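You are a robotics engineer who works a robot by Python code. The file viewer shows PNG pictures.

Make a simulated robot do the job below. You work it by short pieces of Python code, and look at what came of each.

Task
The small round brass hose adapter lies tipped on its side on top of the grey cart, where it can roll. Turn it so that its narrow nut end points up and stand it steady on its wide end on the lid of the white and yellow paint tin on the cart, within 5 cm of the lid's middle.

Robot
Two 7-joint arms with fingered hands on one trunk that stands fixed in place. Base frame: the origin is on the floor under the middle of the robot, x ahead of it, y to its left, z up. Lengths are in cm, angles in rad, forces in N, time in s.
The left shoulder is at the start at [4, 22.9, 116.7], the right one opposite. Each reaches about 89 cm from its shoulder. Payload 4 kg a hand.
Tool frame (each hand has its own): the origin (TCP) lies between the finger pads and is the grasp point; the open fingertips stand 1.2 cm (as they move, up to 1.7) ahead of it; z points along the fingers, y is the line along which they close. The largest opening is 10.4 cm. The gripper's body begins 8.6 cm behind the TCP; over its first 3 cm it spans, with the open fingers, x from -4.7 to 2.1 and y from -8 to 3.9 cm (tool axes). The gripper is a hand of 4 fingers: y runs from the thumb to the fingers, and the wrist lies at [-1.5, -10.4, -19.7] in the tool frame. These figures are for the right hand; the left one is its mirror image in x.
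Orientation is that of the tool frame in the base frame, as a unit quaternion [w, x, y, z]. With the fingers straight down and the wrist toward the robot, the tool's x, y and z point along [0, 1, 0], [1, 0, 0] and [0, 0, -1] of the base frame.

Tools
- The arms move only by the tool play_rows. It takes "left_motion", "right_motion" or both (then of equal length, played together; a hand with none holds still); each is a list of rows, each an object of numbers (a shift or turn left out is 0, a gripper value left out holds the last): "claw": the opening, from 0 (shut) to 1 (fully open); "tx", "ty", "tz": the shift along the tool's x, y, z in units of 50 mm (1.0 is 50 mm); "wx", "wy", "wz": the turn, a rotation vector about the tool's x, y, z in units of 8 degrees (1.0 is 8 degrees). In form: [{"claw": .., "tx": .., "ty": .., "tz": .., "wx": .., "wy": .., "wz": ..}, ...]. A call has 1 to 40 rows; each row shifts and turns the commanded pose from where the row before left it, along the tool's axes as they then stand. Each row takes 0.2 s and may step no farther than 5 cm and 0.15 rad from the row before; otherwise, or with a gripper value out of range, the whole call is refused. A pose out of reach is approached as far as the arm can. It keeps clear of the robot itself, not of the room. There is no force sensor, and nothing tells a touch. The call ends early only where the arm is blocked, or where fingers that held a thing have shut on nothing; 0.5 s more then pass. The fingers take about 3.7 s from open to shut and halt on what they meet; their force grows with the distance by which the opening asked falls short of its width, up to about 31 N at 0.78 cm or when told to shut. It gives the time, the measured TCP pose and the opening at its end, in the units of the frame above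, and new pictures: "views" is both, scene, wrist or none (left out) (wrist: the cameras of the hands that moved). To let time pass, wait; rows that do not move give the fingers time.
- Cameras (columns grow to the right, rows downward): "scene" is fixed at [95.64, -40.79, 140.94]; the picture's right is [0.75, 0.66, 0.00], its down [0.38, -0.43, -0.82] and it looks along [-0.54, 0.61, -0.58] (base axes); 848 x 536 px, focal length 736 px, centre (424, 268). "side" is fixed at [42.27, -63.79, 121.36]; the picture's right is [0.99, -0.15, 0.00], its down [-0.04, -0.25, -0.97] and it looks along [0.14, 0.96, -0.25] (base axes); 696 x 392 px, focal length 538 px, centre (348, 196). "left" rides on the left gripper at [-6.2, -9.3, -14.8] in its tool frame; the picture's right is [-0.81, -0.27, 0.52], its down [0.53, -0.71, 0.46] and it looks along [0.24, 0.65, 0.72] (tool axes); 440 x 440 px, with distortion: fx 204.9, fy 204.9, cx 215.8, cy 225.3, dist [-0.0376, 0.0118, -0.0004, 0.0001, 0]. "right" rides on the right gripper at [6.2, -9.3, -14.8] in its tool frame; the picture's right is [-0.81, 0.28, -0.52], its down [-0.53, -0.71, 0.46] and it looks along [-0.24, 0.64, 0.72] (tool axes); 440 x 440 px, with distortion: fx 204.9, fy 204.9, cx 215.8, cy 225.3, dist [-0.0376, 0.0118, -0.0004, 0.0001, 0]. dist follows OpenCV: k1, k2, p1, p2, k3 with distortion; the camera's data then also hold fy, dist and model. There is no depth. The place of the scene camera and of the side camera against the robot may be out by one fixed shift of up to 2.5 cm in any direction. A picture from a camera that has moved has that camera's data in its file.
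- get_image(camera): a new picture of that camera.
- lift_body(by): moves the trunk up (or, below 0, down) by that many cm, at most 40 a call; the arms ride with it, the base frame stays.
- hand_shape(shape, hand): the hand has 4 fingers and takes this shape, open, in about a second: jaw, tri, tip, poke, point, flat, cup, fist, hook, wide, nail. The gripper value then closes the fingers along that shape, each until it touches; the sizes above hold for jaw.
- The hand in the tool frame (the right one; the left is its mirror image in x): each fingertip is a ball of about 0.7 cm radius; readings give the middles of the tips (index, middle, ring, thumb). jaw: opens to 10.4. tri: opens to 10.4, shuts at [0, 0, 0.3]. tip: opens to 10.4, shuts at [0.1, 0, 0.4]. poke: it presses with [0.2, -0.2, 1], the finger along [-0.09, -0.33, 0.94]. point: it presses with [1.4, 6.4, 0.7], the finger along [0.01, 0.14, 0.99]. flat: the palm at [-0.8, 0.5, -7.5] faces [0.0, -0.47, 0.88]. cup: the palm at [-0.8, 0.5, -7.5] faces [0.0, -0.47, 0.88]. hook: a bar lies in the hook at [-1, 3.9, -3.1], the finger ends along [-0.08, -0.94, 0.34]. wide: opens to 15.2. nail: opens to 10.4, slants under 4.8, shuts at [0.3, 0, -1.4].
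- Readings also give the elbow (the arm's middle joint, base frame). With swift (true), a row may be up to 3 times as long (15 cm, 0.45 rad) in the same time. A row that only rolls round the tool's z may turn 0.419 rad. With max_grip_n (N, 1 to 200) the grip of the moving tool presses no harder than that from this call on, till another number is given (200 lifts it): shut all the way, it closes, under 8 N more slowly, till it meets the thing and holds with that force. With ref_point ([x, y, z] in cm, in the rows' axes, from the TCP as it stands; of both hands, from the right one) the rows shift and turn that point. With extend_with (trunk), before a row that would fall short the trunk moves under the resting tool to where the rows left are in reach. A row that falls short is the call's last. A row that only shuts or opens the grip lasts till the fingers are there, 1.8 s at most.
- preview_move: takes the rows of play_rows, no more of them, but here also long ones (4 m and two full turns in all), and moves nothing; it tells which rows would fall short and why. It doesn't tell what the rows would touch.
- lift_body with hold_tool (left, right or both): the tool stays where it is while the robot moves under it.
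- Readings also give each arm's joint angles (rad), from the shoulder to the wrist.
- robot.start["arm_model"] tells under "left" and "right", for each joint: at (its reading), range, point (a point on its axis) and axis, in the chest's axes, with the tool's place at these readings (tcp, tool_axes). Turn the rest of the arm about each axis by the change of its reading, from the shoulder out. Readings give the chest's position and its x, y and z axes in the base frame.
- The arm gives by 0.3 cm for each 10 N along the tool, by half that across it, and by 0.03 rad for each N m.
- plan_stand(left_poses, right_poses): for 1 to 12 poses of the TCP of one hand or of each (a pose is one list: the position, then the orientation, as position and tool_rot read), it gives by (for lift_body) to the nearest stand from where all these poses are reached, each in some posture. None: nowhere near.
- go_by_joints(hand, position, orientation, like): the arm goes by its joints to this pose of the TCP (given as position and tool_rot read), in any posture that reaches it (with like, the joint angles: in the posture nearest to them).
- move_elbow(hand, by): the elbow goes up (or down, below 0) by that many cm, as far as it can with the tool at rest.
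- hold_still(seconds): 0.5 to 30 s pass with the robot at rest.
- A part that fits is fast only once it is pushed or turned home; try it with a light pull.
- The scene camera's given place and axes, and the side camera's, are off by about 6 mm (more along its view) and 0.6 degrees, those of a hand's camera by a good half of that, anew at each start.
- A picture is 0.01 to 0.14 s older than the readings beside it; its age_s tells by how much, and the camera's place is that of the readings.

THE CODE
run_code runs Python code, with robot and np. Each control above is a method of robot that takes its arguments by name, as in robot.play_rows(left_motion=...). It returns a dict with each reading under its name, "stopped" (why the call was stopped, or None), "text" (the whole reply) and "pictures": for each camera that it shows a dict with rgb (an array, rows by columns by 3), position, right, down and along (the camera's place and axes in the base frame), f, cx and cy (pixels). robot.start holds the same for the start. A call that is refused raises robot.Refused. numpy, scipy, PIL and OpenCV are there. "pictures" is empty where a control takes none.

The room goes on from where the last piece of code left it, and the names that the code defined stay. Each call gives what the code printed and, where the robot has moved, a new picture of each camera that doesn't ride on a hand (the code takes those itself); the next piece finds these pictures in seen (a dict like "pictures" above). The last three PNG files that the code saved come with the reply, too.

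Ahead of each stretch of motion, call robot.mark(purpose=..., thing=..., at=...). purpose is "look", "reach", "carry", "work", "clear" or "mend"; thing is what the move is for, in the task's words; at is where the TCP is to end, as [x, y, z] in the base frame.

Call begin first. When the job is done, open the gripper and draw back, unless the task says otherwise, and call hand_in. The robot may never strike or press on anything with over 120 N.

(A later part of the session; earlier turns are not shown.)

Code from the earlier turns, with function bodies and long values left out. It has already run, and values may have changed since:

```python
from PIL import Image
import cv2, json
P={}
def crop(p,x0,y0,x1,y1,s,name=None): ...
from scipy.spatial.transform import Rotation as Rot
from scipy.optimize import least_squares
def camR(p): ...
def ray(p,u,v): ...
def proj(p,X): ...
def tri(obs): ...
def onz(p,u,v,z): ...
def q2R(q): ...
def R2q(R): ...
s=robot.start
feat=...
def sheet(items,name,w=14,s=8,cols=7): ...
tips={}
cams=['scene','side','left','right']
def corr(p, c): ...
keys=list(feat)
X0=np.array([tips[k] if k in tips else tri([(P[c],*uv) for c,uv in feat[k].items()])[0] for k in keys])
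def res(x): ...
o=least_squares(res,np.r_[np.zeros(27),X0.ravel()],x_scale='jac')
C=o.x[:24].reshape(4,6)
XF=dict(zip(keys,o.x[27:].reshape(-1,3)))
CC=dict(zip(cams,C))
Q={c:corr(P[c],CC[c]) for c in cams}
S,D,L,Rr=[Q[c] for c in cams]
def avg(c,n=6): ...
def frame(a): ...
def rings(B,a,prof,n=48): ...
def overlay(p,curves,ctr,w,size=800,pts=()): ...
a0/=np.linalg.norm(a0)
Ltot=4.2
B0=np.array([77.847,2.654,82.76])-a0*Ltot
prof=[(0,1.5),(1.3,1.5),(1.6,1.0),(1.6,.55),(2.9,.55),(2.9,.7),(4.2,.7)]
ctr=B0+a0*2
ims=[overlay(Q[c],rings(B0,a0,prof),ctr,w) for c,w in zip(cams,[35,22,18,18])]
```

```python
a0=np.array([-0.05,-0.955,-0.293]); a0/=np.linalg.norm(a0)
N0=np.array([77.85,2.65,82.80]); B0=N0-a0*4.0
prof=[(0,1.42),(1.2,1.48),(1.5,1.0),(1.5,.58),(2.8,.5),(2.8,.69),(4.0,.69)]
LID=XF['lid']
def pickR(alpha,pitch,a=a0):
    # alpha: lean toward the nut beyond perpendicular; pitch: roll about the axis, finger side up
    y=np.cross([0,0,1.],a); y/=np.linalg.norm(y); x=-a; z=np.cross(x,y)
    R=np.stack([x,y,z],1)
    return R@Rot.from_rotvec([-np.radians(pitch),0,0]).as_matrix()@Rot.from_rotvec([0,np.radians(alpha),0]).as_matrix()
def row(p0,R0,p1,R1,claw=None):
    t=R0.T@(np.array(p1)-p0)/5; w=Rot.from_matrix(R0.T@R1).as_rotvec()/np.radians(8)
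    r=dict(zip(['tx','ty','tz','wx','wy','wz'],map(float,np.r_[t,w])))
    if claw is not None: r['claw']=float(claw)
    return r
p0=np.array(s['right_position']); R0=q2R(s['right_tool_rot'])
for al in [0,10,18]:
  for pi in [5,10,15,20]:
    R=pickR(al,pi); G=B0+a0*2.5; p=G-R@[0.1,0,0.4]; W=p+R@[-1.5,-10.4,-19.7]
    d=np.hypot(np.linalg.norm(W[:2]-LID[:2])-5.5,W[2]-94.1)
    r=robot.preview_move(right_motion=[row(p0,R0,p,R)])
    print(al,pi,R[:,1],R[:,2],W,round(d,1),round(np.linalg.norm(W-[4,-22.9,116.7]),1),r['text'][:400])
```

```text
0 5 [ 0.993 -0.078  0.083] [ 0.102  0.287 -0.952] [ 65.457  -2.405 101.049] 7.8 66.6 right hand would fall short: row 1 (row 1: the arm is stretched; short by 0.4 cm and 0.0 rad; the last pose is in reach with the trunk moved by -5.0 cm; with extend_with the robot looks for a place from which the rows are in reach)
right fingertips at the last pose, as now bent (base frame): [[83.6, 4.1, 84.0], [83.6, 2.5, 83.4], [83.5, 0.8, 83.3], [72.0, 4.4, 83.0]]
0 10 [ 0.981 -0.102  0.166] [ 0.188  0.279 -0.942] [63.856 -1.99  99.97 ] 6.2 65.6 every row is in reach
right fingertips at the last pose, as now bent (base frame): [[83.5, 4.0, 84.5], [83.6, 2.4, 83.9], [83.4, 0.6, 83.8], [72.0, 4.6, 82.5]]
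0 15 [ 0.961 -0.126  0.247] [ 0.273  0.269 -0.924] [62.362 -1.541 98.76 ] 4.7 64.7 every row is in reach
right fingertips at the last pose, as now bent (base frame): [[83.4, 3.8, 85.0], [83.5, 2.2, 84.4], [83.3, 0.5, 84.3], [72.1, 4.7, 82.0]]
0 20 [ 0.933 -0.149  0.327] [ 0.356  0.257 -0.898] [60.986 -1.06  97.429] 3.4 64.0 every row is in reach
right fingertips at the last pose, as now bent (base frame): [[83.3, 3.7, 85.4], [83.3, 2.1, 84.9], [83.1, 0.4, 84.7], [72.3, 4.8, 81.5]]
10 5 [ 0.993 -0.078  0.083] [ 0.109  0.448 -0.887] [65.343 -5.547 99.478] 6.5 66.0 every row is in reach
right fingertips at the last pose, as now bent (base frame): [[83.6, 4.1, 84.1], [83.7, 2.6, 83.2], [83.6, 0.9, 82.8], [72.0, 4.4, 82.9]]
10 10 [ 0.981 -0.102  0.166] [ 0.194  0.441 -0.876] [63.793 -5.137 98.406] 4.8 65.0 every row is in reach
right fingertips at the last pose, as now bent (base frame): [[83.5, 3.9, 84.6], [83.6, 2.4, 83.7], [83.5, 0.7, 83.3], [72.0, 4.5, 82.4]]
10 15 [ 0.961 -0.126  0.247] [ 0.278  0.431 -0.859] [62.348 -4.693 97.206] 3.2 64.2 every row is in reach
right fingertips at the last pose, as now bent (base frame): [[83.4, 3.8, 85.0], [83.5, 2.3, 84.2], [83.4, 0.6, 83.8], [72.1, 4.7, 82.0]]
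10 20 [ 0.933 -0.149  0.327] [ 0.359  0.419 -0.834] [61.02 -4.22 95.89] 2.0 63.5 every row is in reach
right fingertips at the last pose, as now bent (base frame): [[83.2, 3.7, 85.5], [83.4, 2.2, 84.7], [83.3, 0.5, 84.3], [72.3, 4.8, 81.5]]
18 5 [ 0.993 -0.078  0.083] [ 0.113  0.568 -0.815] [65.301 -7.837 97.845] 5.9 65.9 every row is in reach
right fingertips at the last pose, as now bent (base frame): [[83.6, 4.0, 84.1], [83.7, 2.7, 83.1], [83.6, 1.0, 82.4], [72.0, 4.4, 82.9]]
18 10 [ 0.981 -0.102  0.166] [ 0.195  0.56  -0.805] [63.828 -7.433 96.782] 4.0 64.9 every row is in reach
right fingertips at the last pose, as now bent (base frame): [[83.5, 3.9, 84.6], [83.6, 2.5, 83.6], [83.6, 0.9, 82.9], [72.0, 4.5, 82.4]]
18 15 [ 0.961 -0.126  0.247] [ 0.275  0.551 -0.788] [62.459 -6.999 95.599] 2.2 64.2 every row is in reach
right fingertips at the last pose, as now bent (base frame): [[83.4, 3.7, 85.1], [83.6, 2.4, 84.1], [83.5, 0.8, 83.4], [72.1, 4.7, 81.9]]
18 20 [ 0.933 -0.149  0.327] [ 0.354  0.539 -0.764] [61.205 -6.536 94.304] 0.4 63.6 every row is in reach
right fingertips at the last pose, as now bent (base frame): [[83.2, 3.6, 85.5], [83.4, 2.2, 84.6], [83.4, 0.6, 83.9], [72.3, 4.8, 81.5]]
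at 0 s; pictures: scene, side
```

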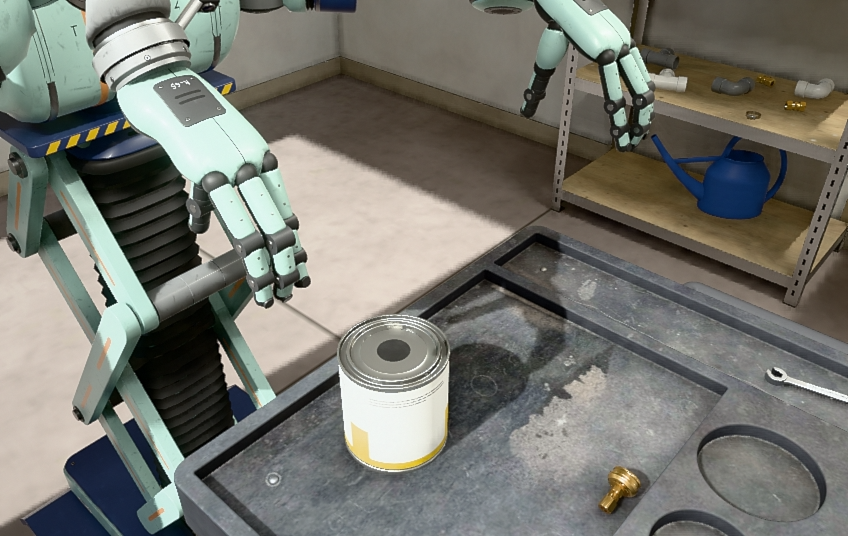

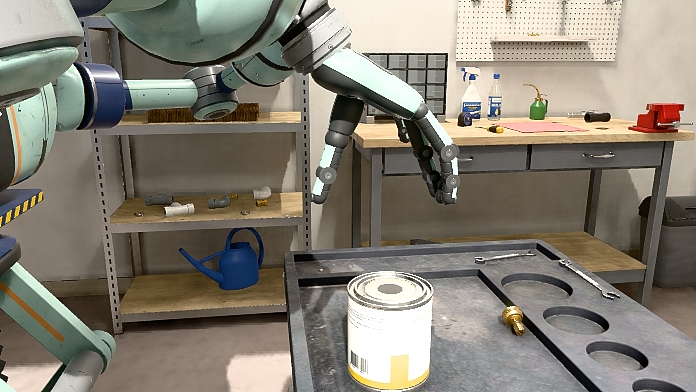

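```python
AM=s['arm_model']
def fk(q,hand='right',st=s):
    m=AM[hand]; pts=np.array(m['point'],float); ax=np.array(m['axis'],float); tcp=np.array(m['tcp'],float); R=np.array(m['tool_axes']).T
    for i in range(7):
        Ri=Rot.from_rotvec(ax[i]/np.linalg.norm(ax[i])*(q[i]-m['at'][i])).as_matrix(); o=pts[i].copy()
        pts[i+1:]=(pts[i+1:]-o)@Ri.T+o; ax[i+1:]=ax[i+1:]@Ri.T; tcp=Ri@(tcp-o)+o; R=Ri@R
    Cx=np.array(st['chest axes']).T; c=np.array(st['chest position'])
    return pts@Cx.T+c, ax@Cx.T, Cx@tcp+c, Cx@R
def skel(st,Qs,name):
    out=[]
    for c in ['scene','side']:
        im=cv2.copyMakeBorder(Qs[c]['rgb'],100,0,50,0,cv2.BORDER_CONSTANT)
        im=cv2.resize(im,None,fx=2,fy=2,interpolation=cv2.INTER_CUBIC)
        for h in ['left','right']:
            W=np.array(st[h+'_position'])+q2R(st[h+'_tool_rot'])@[-1.5 if h=='right' else 1.5,-10.4,-19.7]
            E=np.array(st[h+'_elbow'])
            for t in [0,.25,.5,.75,1]:
                X=W+(E-W)*t; dep=(X-Qs[c]['position'])@Qs[c]['along']; u,v=(proj(Qs[c],X)[0]+[50,100])*2
                cv2.circle(im,(int(u),int(v)),4,(255,0,0),-1); cv2.circle(im,(int(u),int(v)),int(2*4*Qs[c]['f']/dep),(255,0,0),1)
            pts=fk(st[h+'_joint angles'],h,st)[0]
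            for u,v in (proj(Qs[c],pts)+[50,100])*2: cv2.circle(im,(int(u),int(v)),4,(0,0,255),-1)
        Image.fromarray(im).save(name+c+'.png')
skel(s,Q,'k')
```

```text
at 0 s; pictures: kscene.png, kside.png
```

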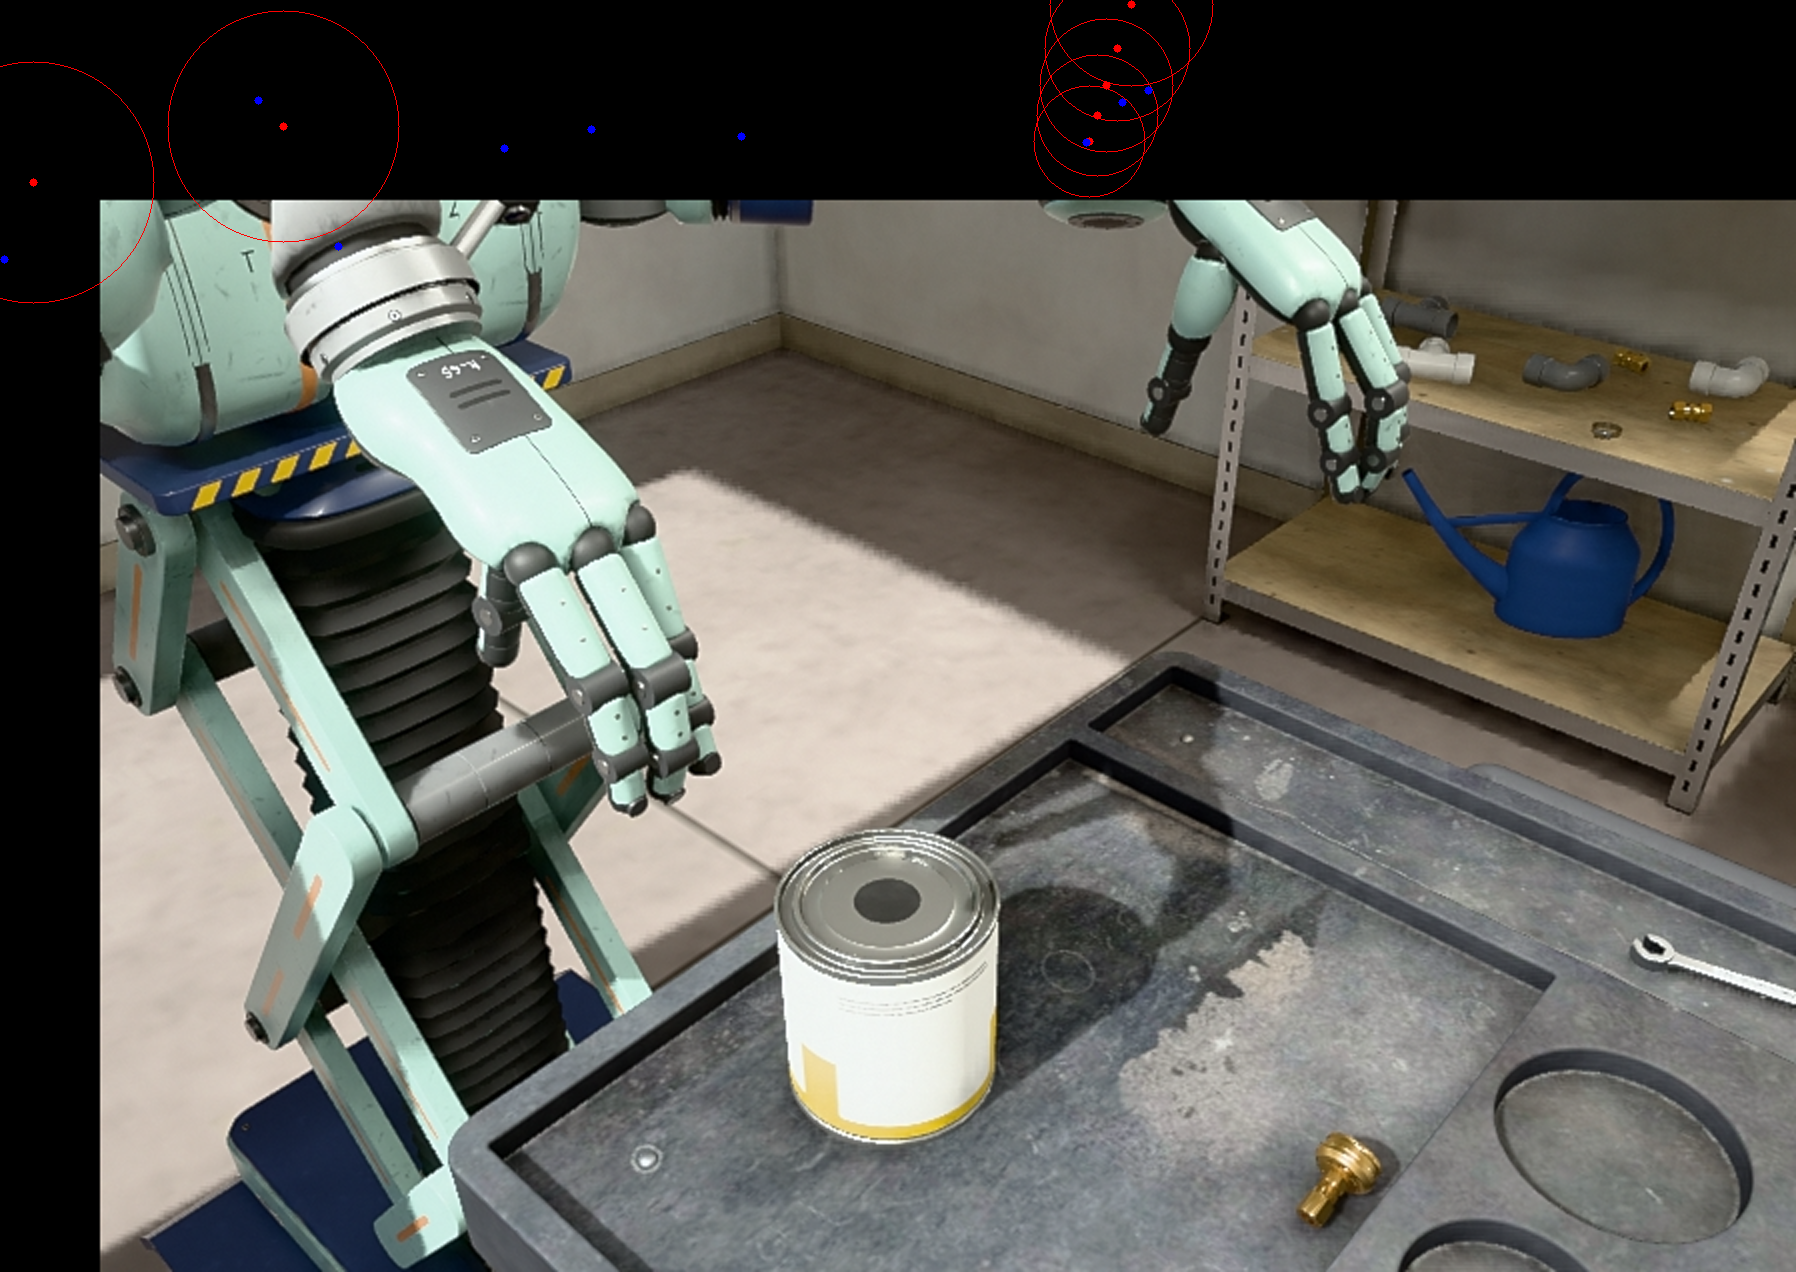

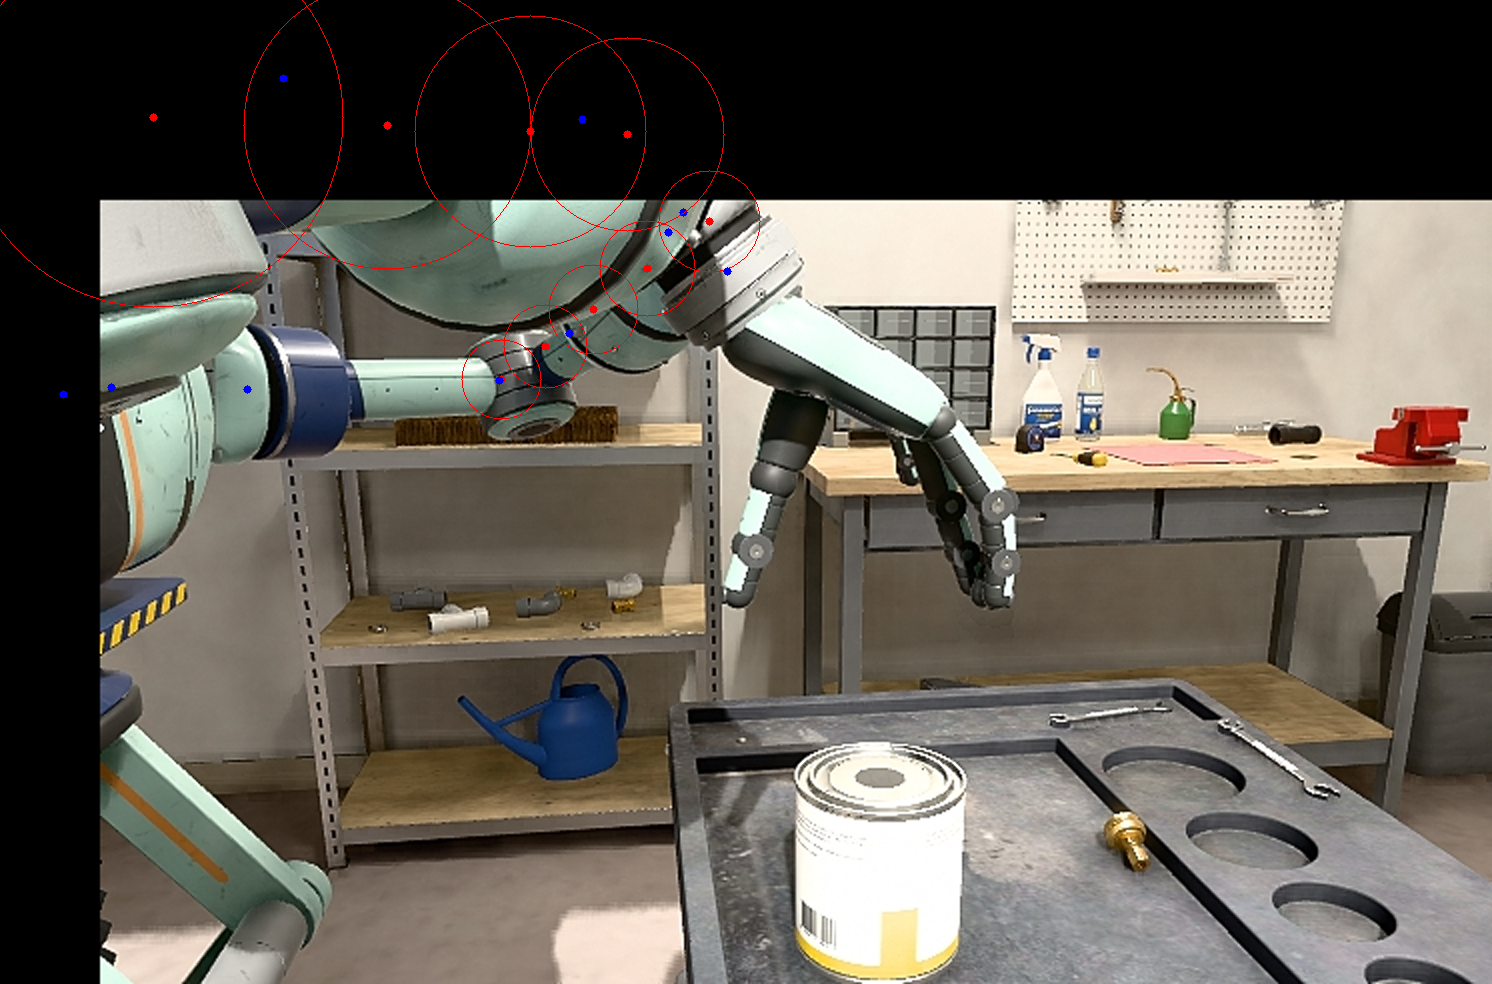

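```python
robot.mark(purpose='reach',thing='brass hose adapter',at=[77.9,3.9,83.7])
r=robot.hand_shape(shape='tip',hand='right'); print(r['text'])
def pics(cs=('scene','side','right')):
    return {c:corr(robot.get_image(camera=c)['pictures'][c],CC[c]) for c in cs}
V=pics()
Image.fromarray(np.hstack([crop(V['side'],290,40,490,240,4),crop(V['scene'],150,130,350,330,4)])).save('a.png')
```

```text
clock: 0.9
left_position: [58.47, 22.36, 109.28]
left_tool_rot: [-0.001, 0.706, 0.708, -0.001]
left_width: 10.37
left_shape: jaw
left_fingertips: [[-0.65, 5.86, 0.21], [1.11, 5.97, 0.43], [2.82, 5.95, -0.05], [-0.01, -5.92, 0.15]]
left_joint angles: [1.47, 0.827, -1.042, 1.864, 1.082, -1.639, 0.885]
left_elbow: [29.35, 46.61, 115.7]
right_position: [52.33, -15.18, 109.59]
right_tool_rot: [0.001, 0.707, 0.707, 0.0]
right_width: 10.32
right_shape: tip
right_fingertips: [[0.05, 5.8, 0.33], [-0.95, -0.39, -4.26], [-2.51, -0.71, -5.0], [0.02, -5.83, 0.18]]
right_joint angles: [1.897, 0.808, -1.545, 2.068, -1.876, 1.496, -1.873]
right_elbow: [28.48, -45.58, 125.18]
trunk travel left (down, up): [-37.3, 13.4]
chest position: [1.5, 0.06, 116.63]
chest axes: [[0.9999, 0.0003, -0.0136], [-0.0003, 1.0, 0.0], [0.0136, 0.0, 0.9999]]
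at 1 s; pictures: scene, side, a.png
```

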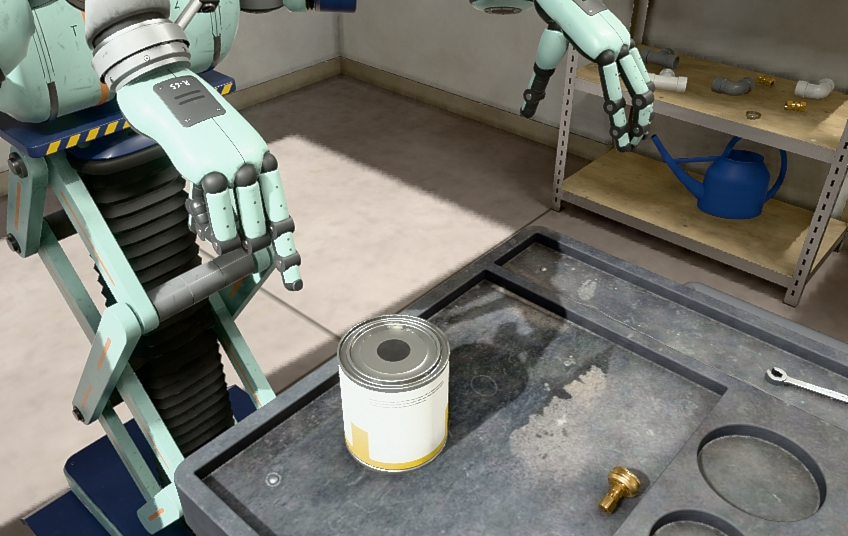

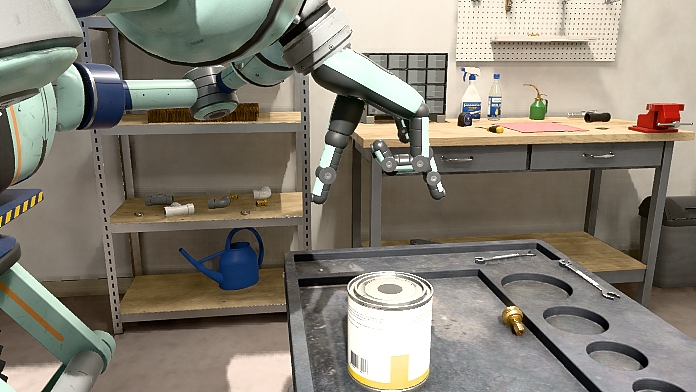

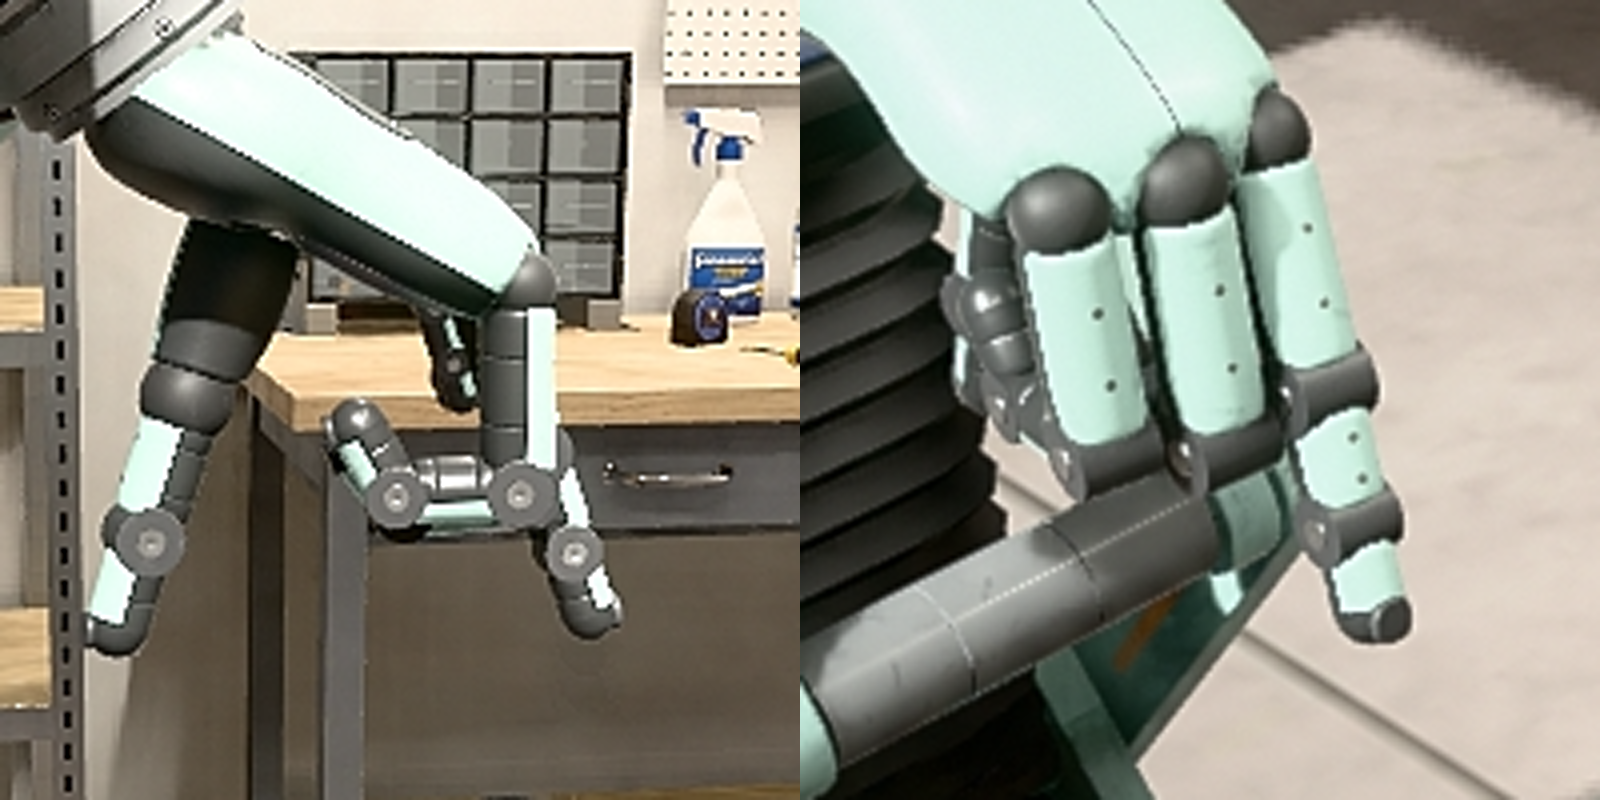

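```python
from scipy.spatial.transform import Slerp
cmd=[(np.array(s['right_position'])+r['right_position'])/2, q2R(r['right_tool_rot'])]
def ease(t): return t*t*(3-2*t)
def bez(Ps,t):
    Ps=[np.array(p,float) for p in Ps]
    while len(Ps)>1: Ps=[a*(1-t)+b*t for a,b in zip(Ps[:-1],Ps[1:])]
    return Ps[0]
def slerp(Ra,Rb,t): return Ra@Rot.from_rotvec(Rot.from_matrix(Ra.T@Rb).as_rotvec()*t).as_matrix()
def mkrows(path):
    p,R=cmd; rows=[]
    for p1,R1,c in path: rows.append(row(p,R,p1,R1,c)); p,R=np.array(p1),R1
    return rows
def show(r):
    for k in ['stopped','clock','right_position','right_tool_rot','right_width','right_fingertips','right_joint angles','right_elbow','chest position']: print(k,r[k])
    print('err',np.array(r['right_position'])-cmd[0],np.degrees(Rot.from_matrix(q2R(r['right_tool_rot'])@cmd[1].T).as_rotvec()))
def tipsW(r): return np.array(r['right_position'])+np.array(r['right_fingertips'])@q2R(r['right_tool_rot']).T
def play(path,**kw):
    r=robot.play_rows(right_motion=mkrows(path),**kw); cmd[0],cmd[1]=np.array(path[-1][0]),path[-1][1]; show(r)
    if r['stopped']: print(r['text'])
    return r
RG=pickR(8,7); G=B0+a0*2.5; pG=G-RG@[0.05,0,0.35]
pPre=pG+[-0.3,0,4.5]
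n=16
path=[(bez([cmd[0],cmd[0]+[14,11,0],pPre+[-0.5,0,10],pPre],ease(i/n)),slerp(cmd[1],RG,ease(i/n)),max(0.23,1-0.77*i/14)) for i in range(1,n+1)]
rows=mkrows(path); print(max(np.linalg.norm([x['tx'],x['ty'],x['tz']]) for x in rows),pG)
print([round(np.linalg.norm(p+R@[-1.5,-10.4,-19.7]-[4,-22.9,116.7]),1) for p,R,c in path])
pv=robot.preview_move(right_motion=mkrows(path+[(pG,RG,None)])); print(pv['text'])
def placeR(Rh,ax,heading):
    # turn so that adapter axis ax (base frame, with the hand at Rh) is up, tool z toward heading
    v=np.cross(ax,[0,0,1.]); T=Rot.from_rotvec(v/np.linalg.norm(v)*np.arccos(ax[2])).as_matrix(); R=T@Rh
    return Rot.from_rotvec([0,0,np.radians(heading)-np.arctan2(R[1,2],R[0,2])]).as_matrix()@R
for hd in [-60,-45,-30,-15,0]:
    RP=placeR(RG,a0,hd); pP=LID+[0,0,2.5]-RP@[0.05,0,0.35]
    pv=robot.preview_move(right_motion=mkrows(path+[(pG,RG,None),(pG+[-1,0,8],RG,None),(pP+[0,0,8],RP,None),(pP,RP,None)])); print(hd,np.degrees(Rot.from_matrix(RG.T@RP).magnitude()),pP+RP@[-1.5,-10.4,-19.7],pv['text'][:300])
```

```text
0.8155425367708471 [77.874  3.892 83.533]
[np.float64(40.9), np.float64(42.1), np.float64(44.0), np.float64(46.3), np.float64(48.9), np.float64(51.6), np.float64(54.2), np.float64(56.7), np.float64(58.9), np.float64(60.7), np.float64(62.1), np.float64(63.1), np.float64(63.8), np.float64(64.2), np.float64(64.3), np.float64(64.4)]
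every row is in reach
right fingertips at the last pose, as now bent (base frame): [[83.6, 3.7, 84.0], [76.8, 1.4, 86.9], [76.3, -0.3, 87.0], [72.0, 4.6, 82.7]]
-60 109.19087875548986 [ 37.612   8.624 100.599] every row is in reach
right fingertips at the last pose, as now bent (base frame): [[61.3, -0.2, 96.3], [53.8, 0.5, 97.9], [53.2, 0.8, 99.6], [51.1, -5.9, 96.4]]
-45 112.3120128628719 [ 35.197   3.349 100.599] every row is in reach
right fingertips at the last pose, as now bent (base frame): [[60.4, 1.0, 96.3], [53.0, -0.3, 97.9], [52.3, -0.1, 99.6], [52.1, -7.2, 96.4]]
-30 116.66463406571825 [ 34.23   -2.371 100.599] every row is in reach
right fingertips at the last pose, as now bent (base frame): [[59.2, 1.9, 96.3], [52.3, -1.3, 97.9], [51.7, -1.2, 99.6], [53.2, -8.1, 96.4]]
-15 122.0972621343391 [ 34.776  -8.147 100.599] right hand would fall short: row 19, 20 (row 19: joint 3, 5 at its end (1 is at the shoulder); short by 6.7 cm and 0.559 rad; another posture of the arm reaches the last pose; with extend_with the robot looks for a place from which the rows are in reach)
right fingertips at the last pose, as now ben
0 128.44723016222366 [ 36.799 -13.584 100.599] right hand would fall short: row 19, 20 (row 19: joint 5 at its end (1 is at the shoulder); short by 13.9 cm and 1.239 rad; another posture of the arm reaches the last pose; with extend_with the robot looks for a place from which the rows are in reach)
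right fingertips at the last pose, as now bent
at 1 s; pictures: scene, side
```

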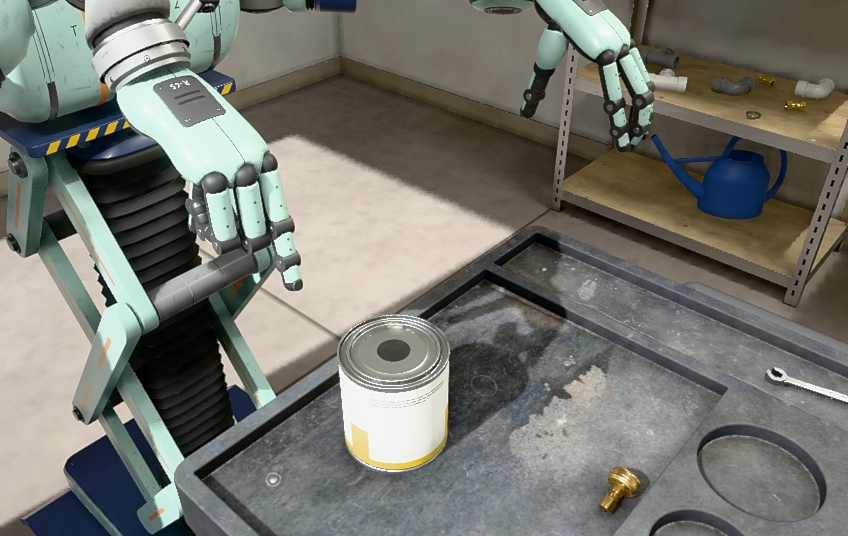

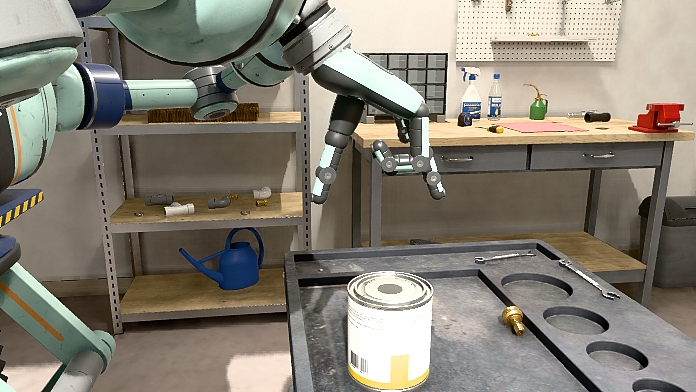

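```python
robot.mark(purpose='reach',thing='brass hose adapter',at=pG.round(1).tolist())
r=play(path)
V=pics(cams); T=tipsW(r); print(T)
def wall(): 
    return [np.array([[80.2,y,z] for y in np.linspace(-3,12,8)]) for z in (82.2,83.73)]
def view(V,r,B,a,ctr,ws=(80,50,45,70),name='a.png',extra=[]):
    T=tipsW(r)
    ims=[overlay(V[c],(rings(B,a,prof) if B is not None else [])+extra,ctr,w,pts=T) for c,w in zip(cams,ws)]
    Image.fromarray(np.vstack([np.hstack(ims[:2]),np.hstack(ims[2:])])).save(name)
view(V,r,B0,a0,G+[0,0,2],extra=wall())
```

```text
stopped None
clock 5.3
right_position [77.48, 4.01, 88.25]
right_tool_rot [-0.107, 0.71, 0.667, 0.197]
right_width 2.13
right_fingertips [[0.09, 1.91, 0.42], [-0.91, -0.4, -4.64], [-2.49, -0.67, -5.56], [0.01, -2.0, 0.41]]
right_joint angles [1.379, 0.105, -1.578, 0.841, -2.182, 0.642, -1.911]
right_elbow [38.09, -23.44, 109.91]
chest position [1.51, 0.06, 116.63]
err [-0.094  0.118  0.217] [0.051 0.319 0.059]
[[79.431  4.1   88.122]
 [76.419  1.295 91.994]
 [75.975 -0.495 92.124]
 [75.556  4.362 87.664]]
at 5 s; pictures: scene, side, a.png
```

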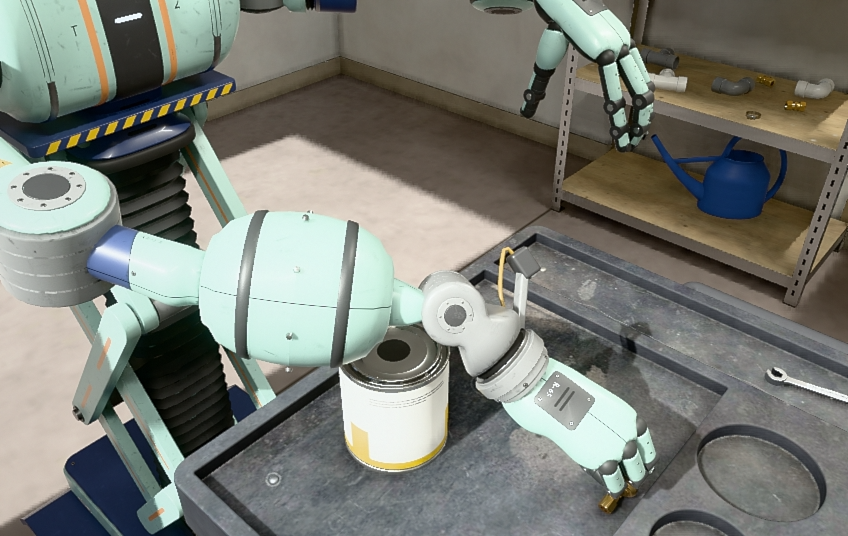

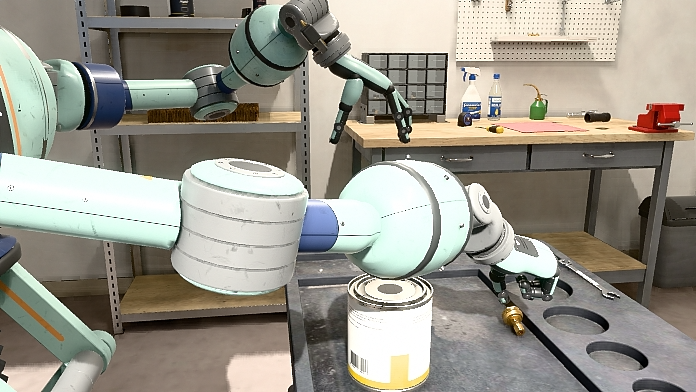

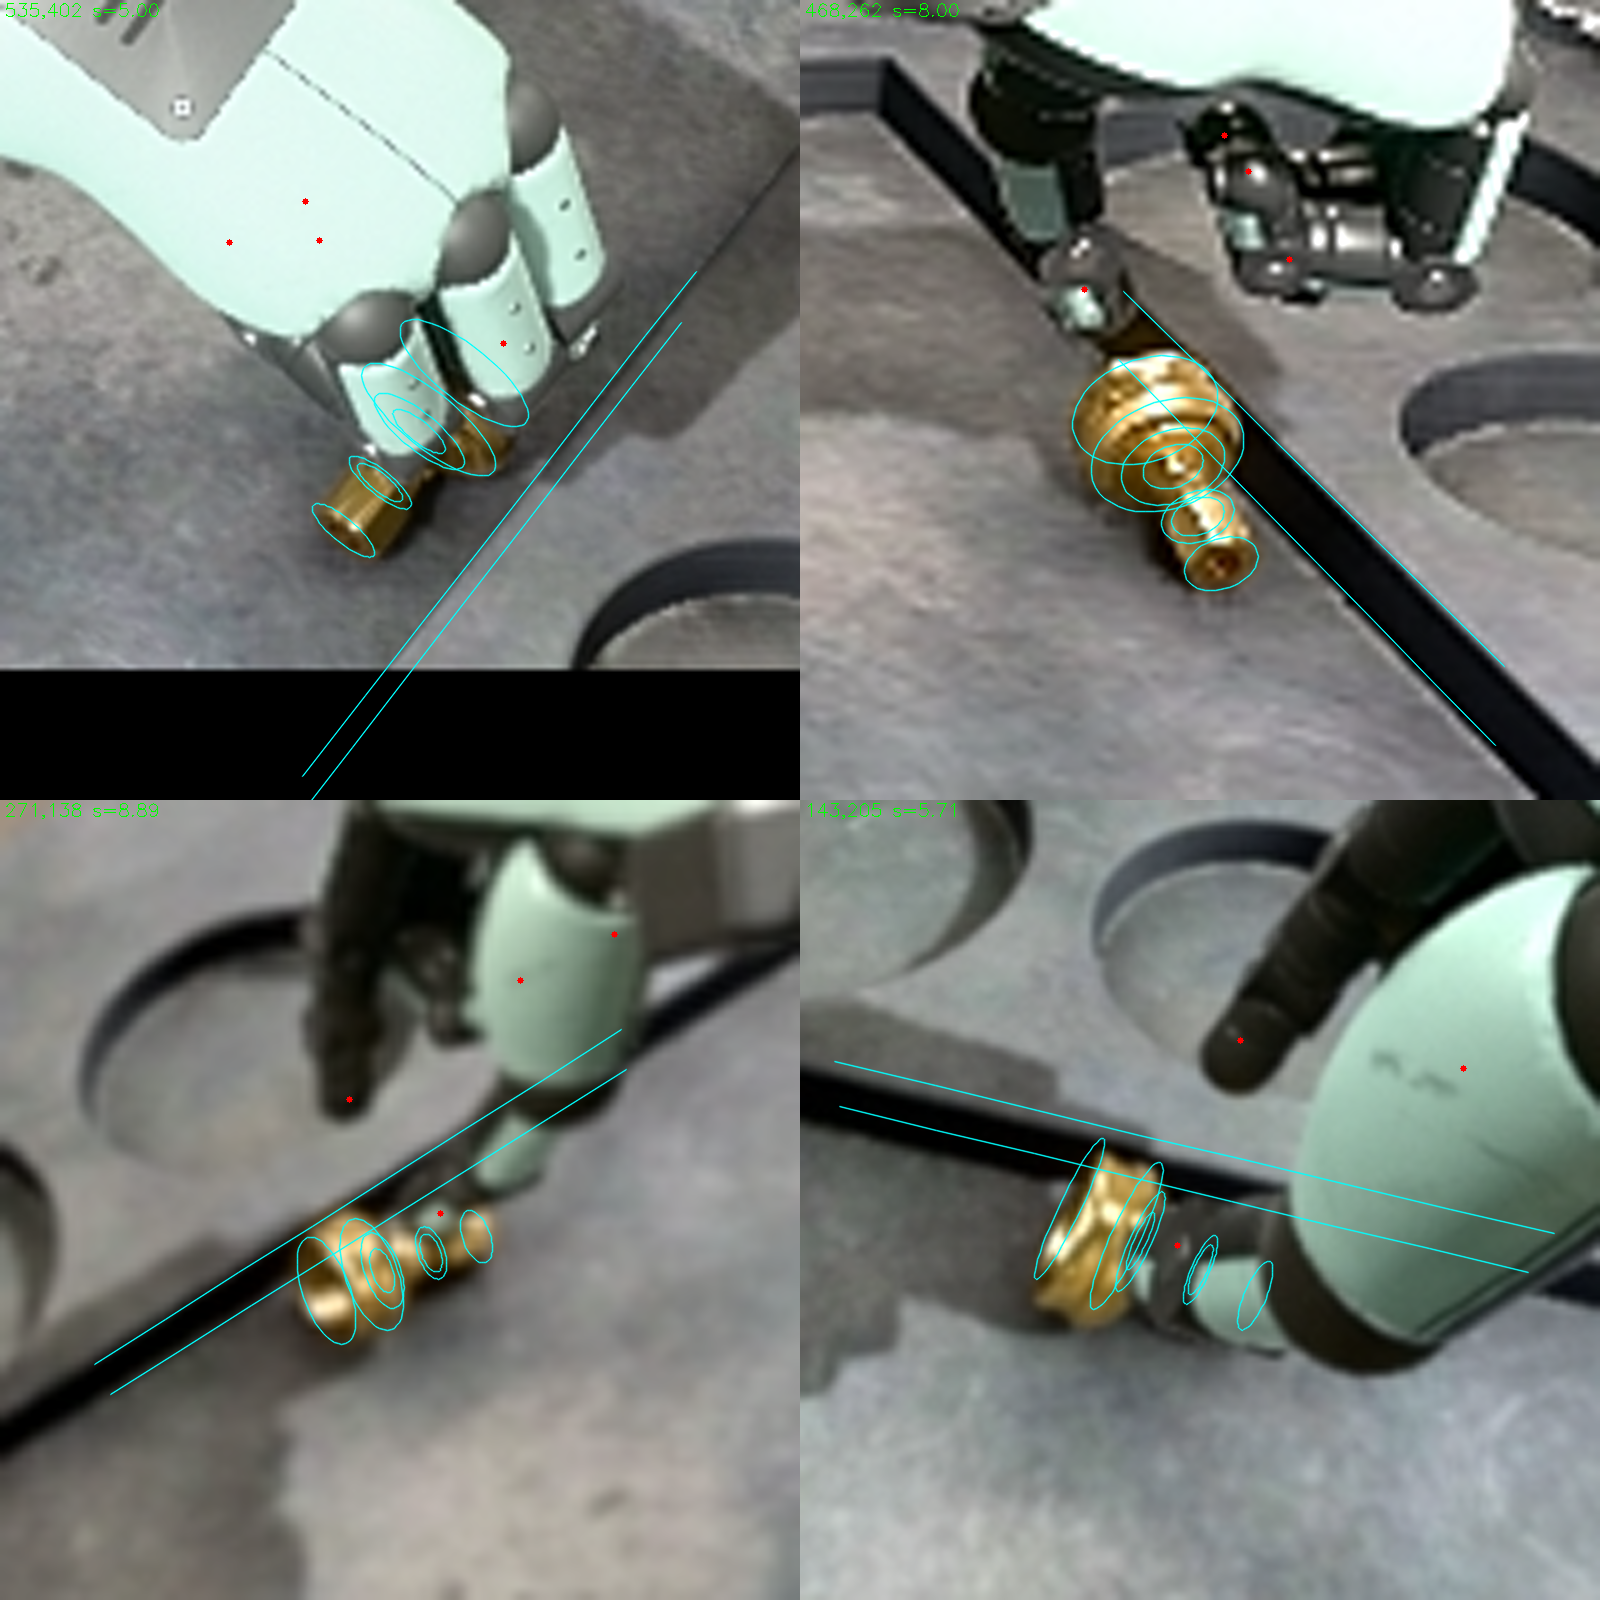

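```python
r1=r
P1={c:avg(c,4) for c in cams}
rr=robot.get_image(camera='right'); print({k:rr[k] for k in rr if k not in('pictures','text')})
print(P1['right']['position'],P1['left']['position'],P['left']['position'])
im=crop(P1['right'],0,0,440,440,3.5)
for k in XF:
    u,v=proj(V['right'],XF[k])[0]*3.5
    if 0<u<1540 and 0<v<1540: cv2.circle(im,(int(u),int(v)),3,(255,0,0),-1); cv2.putText(im,k,(int(u)+5,int(v)),0,0.7,(255,0,0),2)
Image.fromarray(im).save('a.png')
Image.fromarray(np.hstack([crop(P1['left'],280,140,350,210,12),crop(P1['side'],480,270,550,340,12)])).save('b.png')
crop(P['right'],0,60,240,260,6,'c.png');
```

```text
{'stopped': None, 'taken': ''}
[ 66.36   4.43 103.  ] [ 49.33  15.98 124.27] [ 49.36  15.98 124.32]
at 5 s; pictures: a.png, b.png, c.png
```

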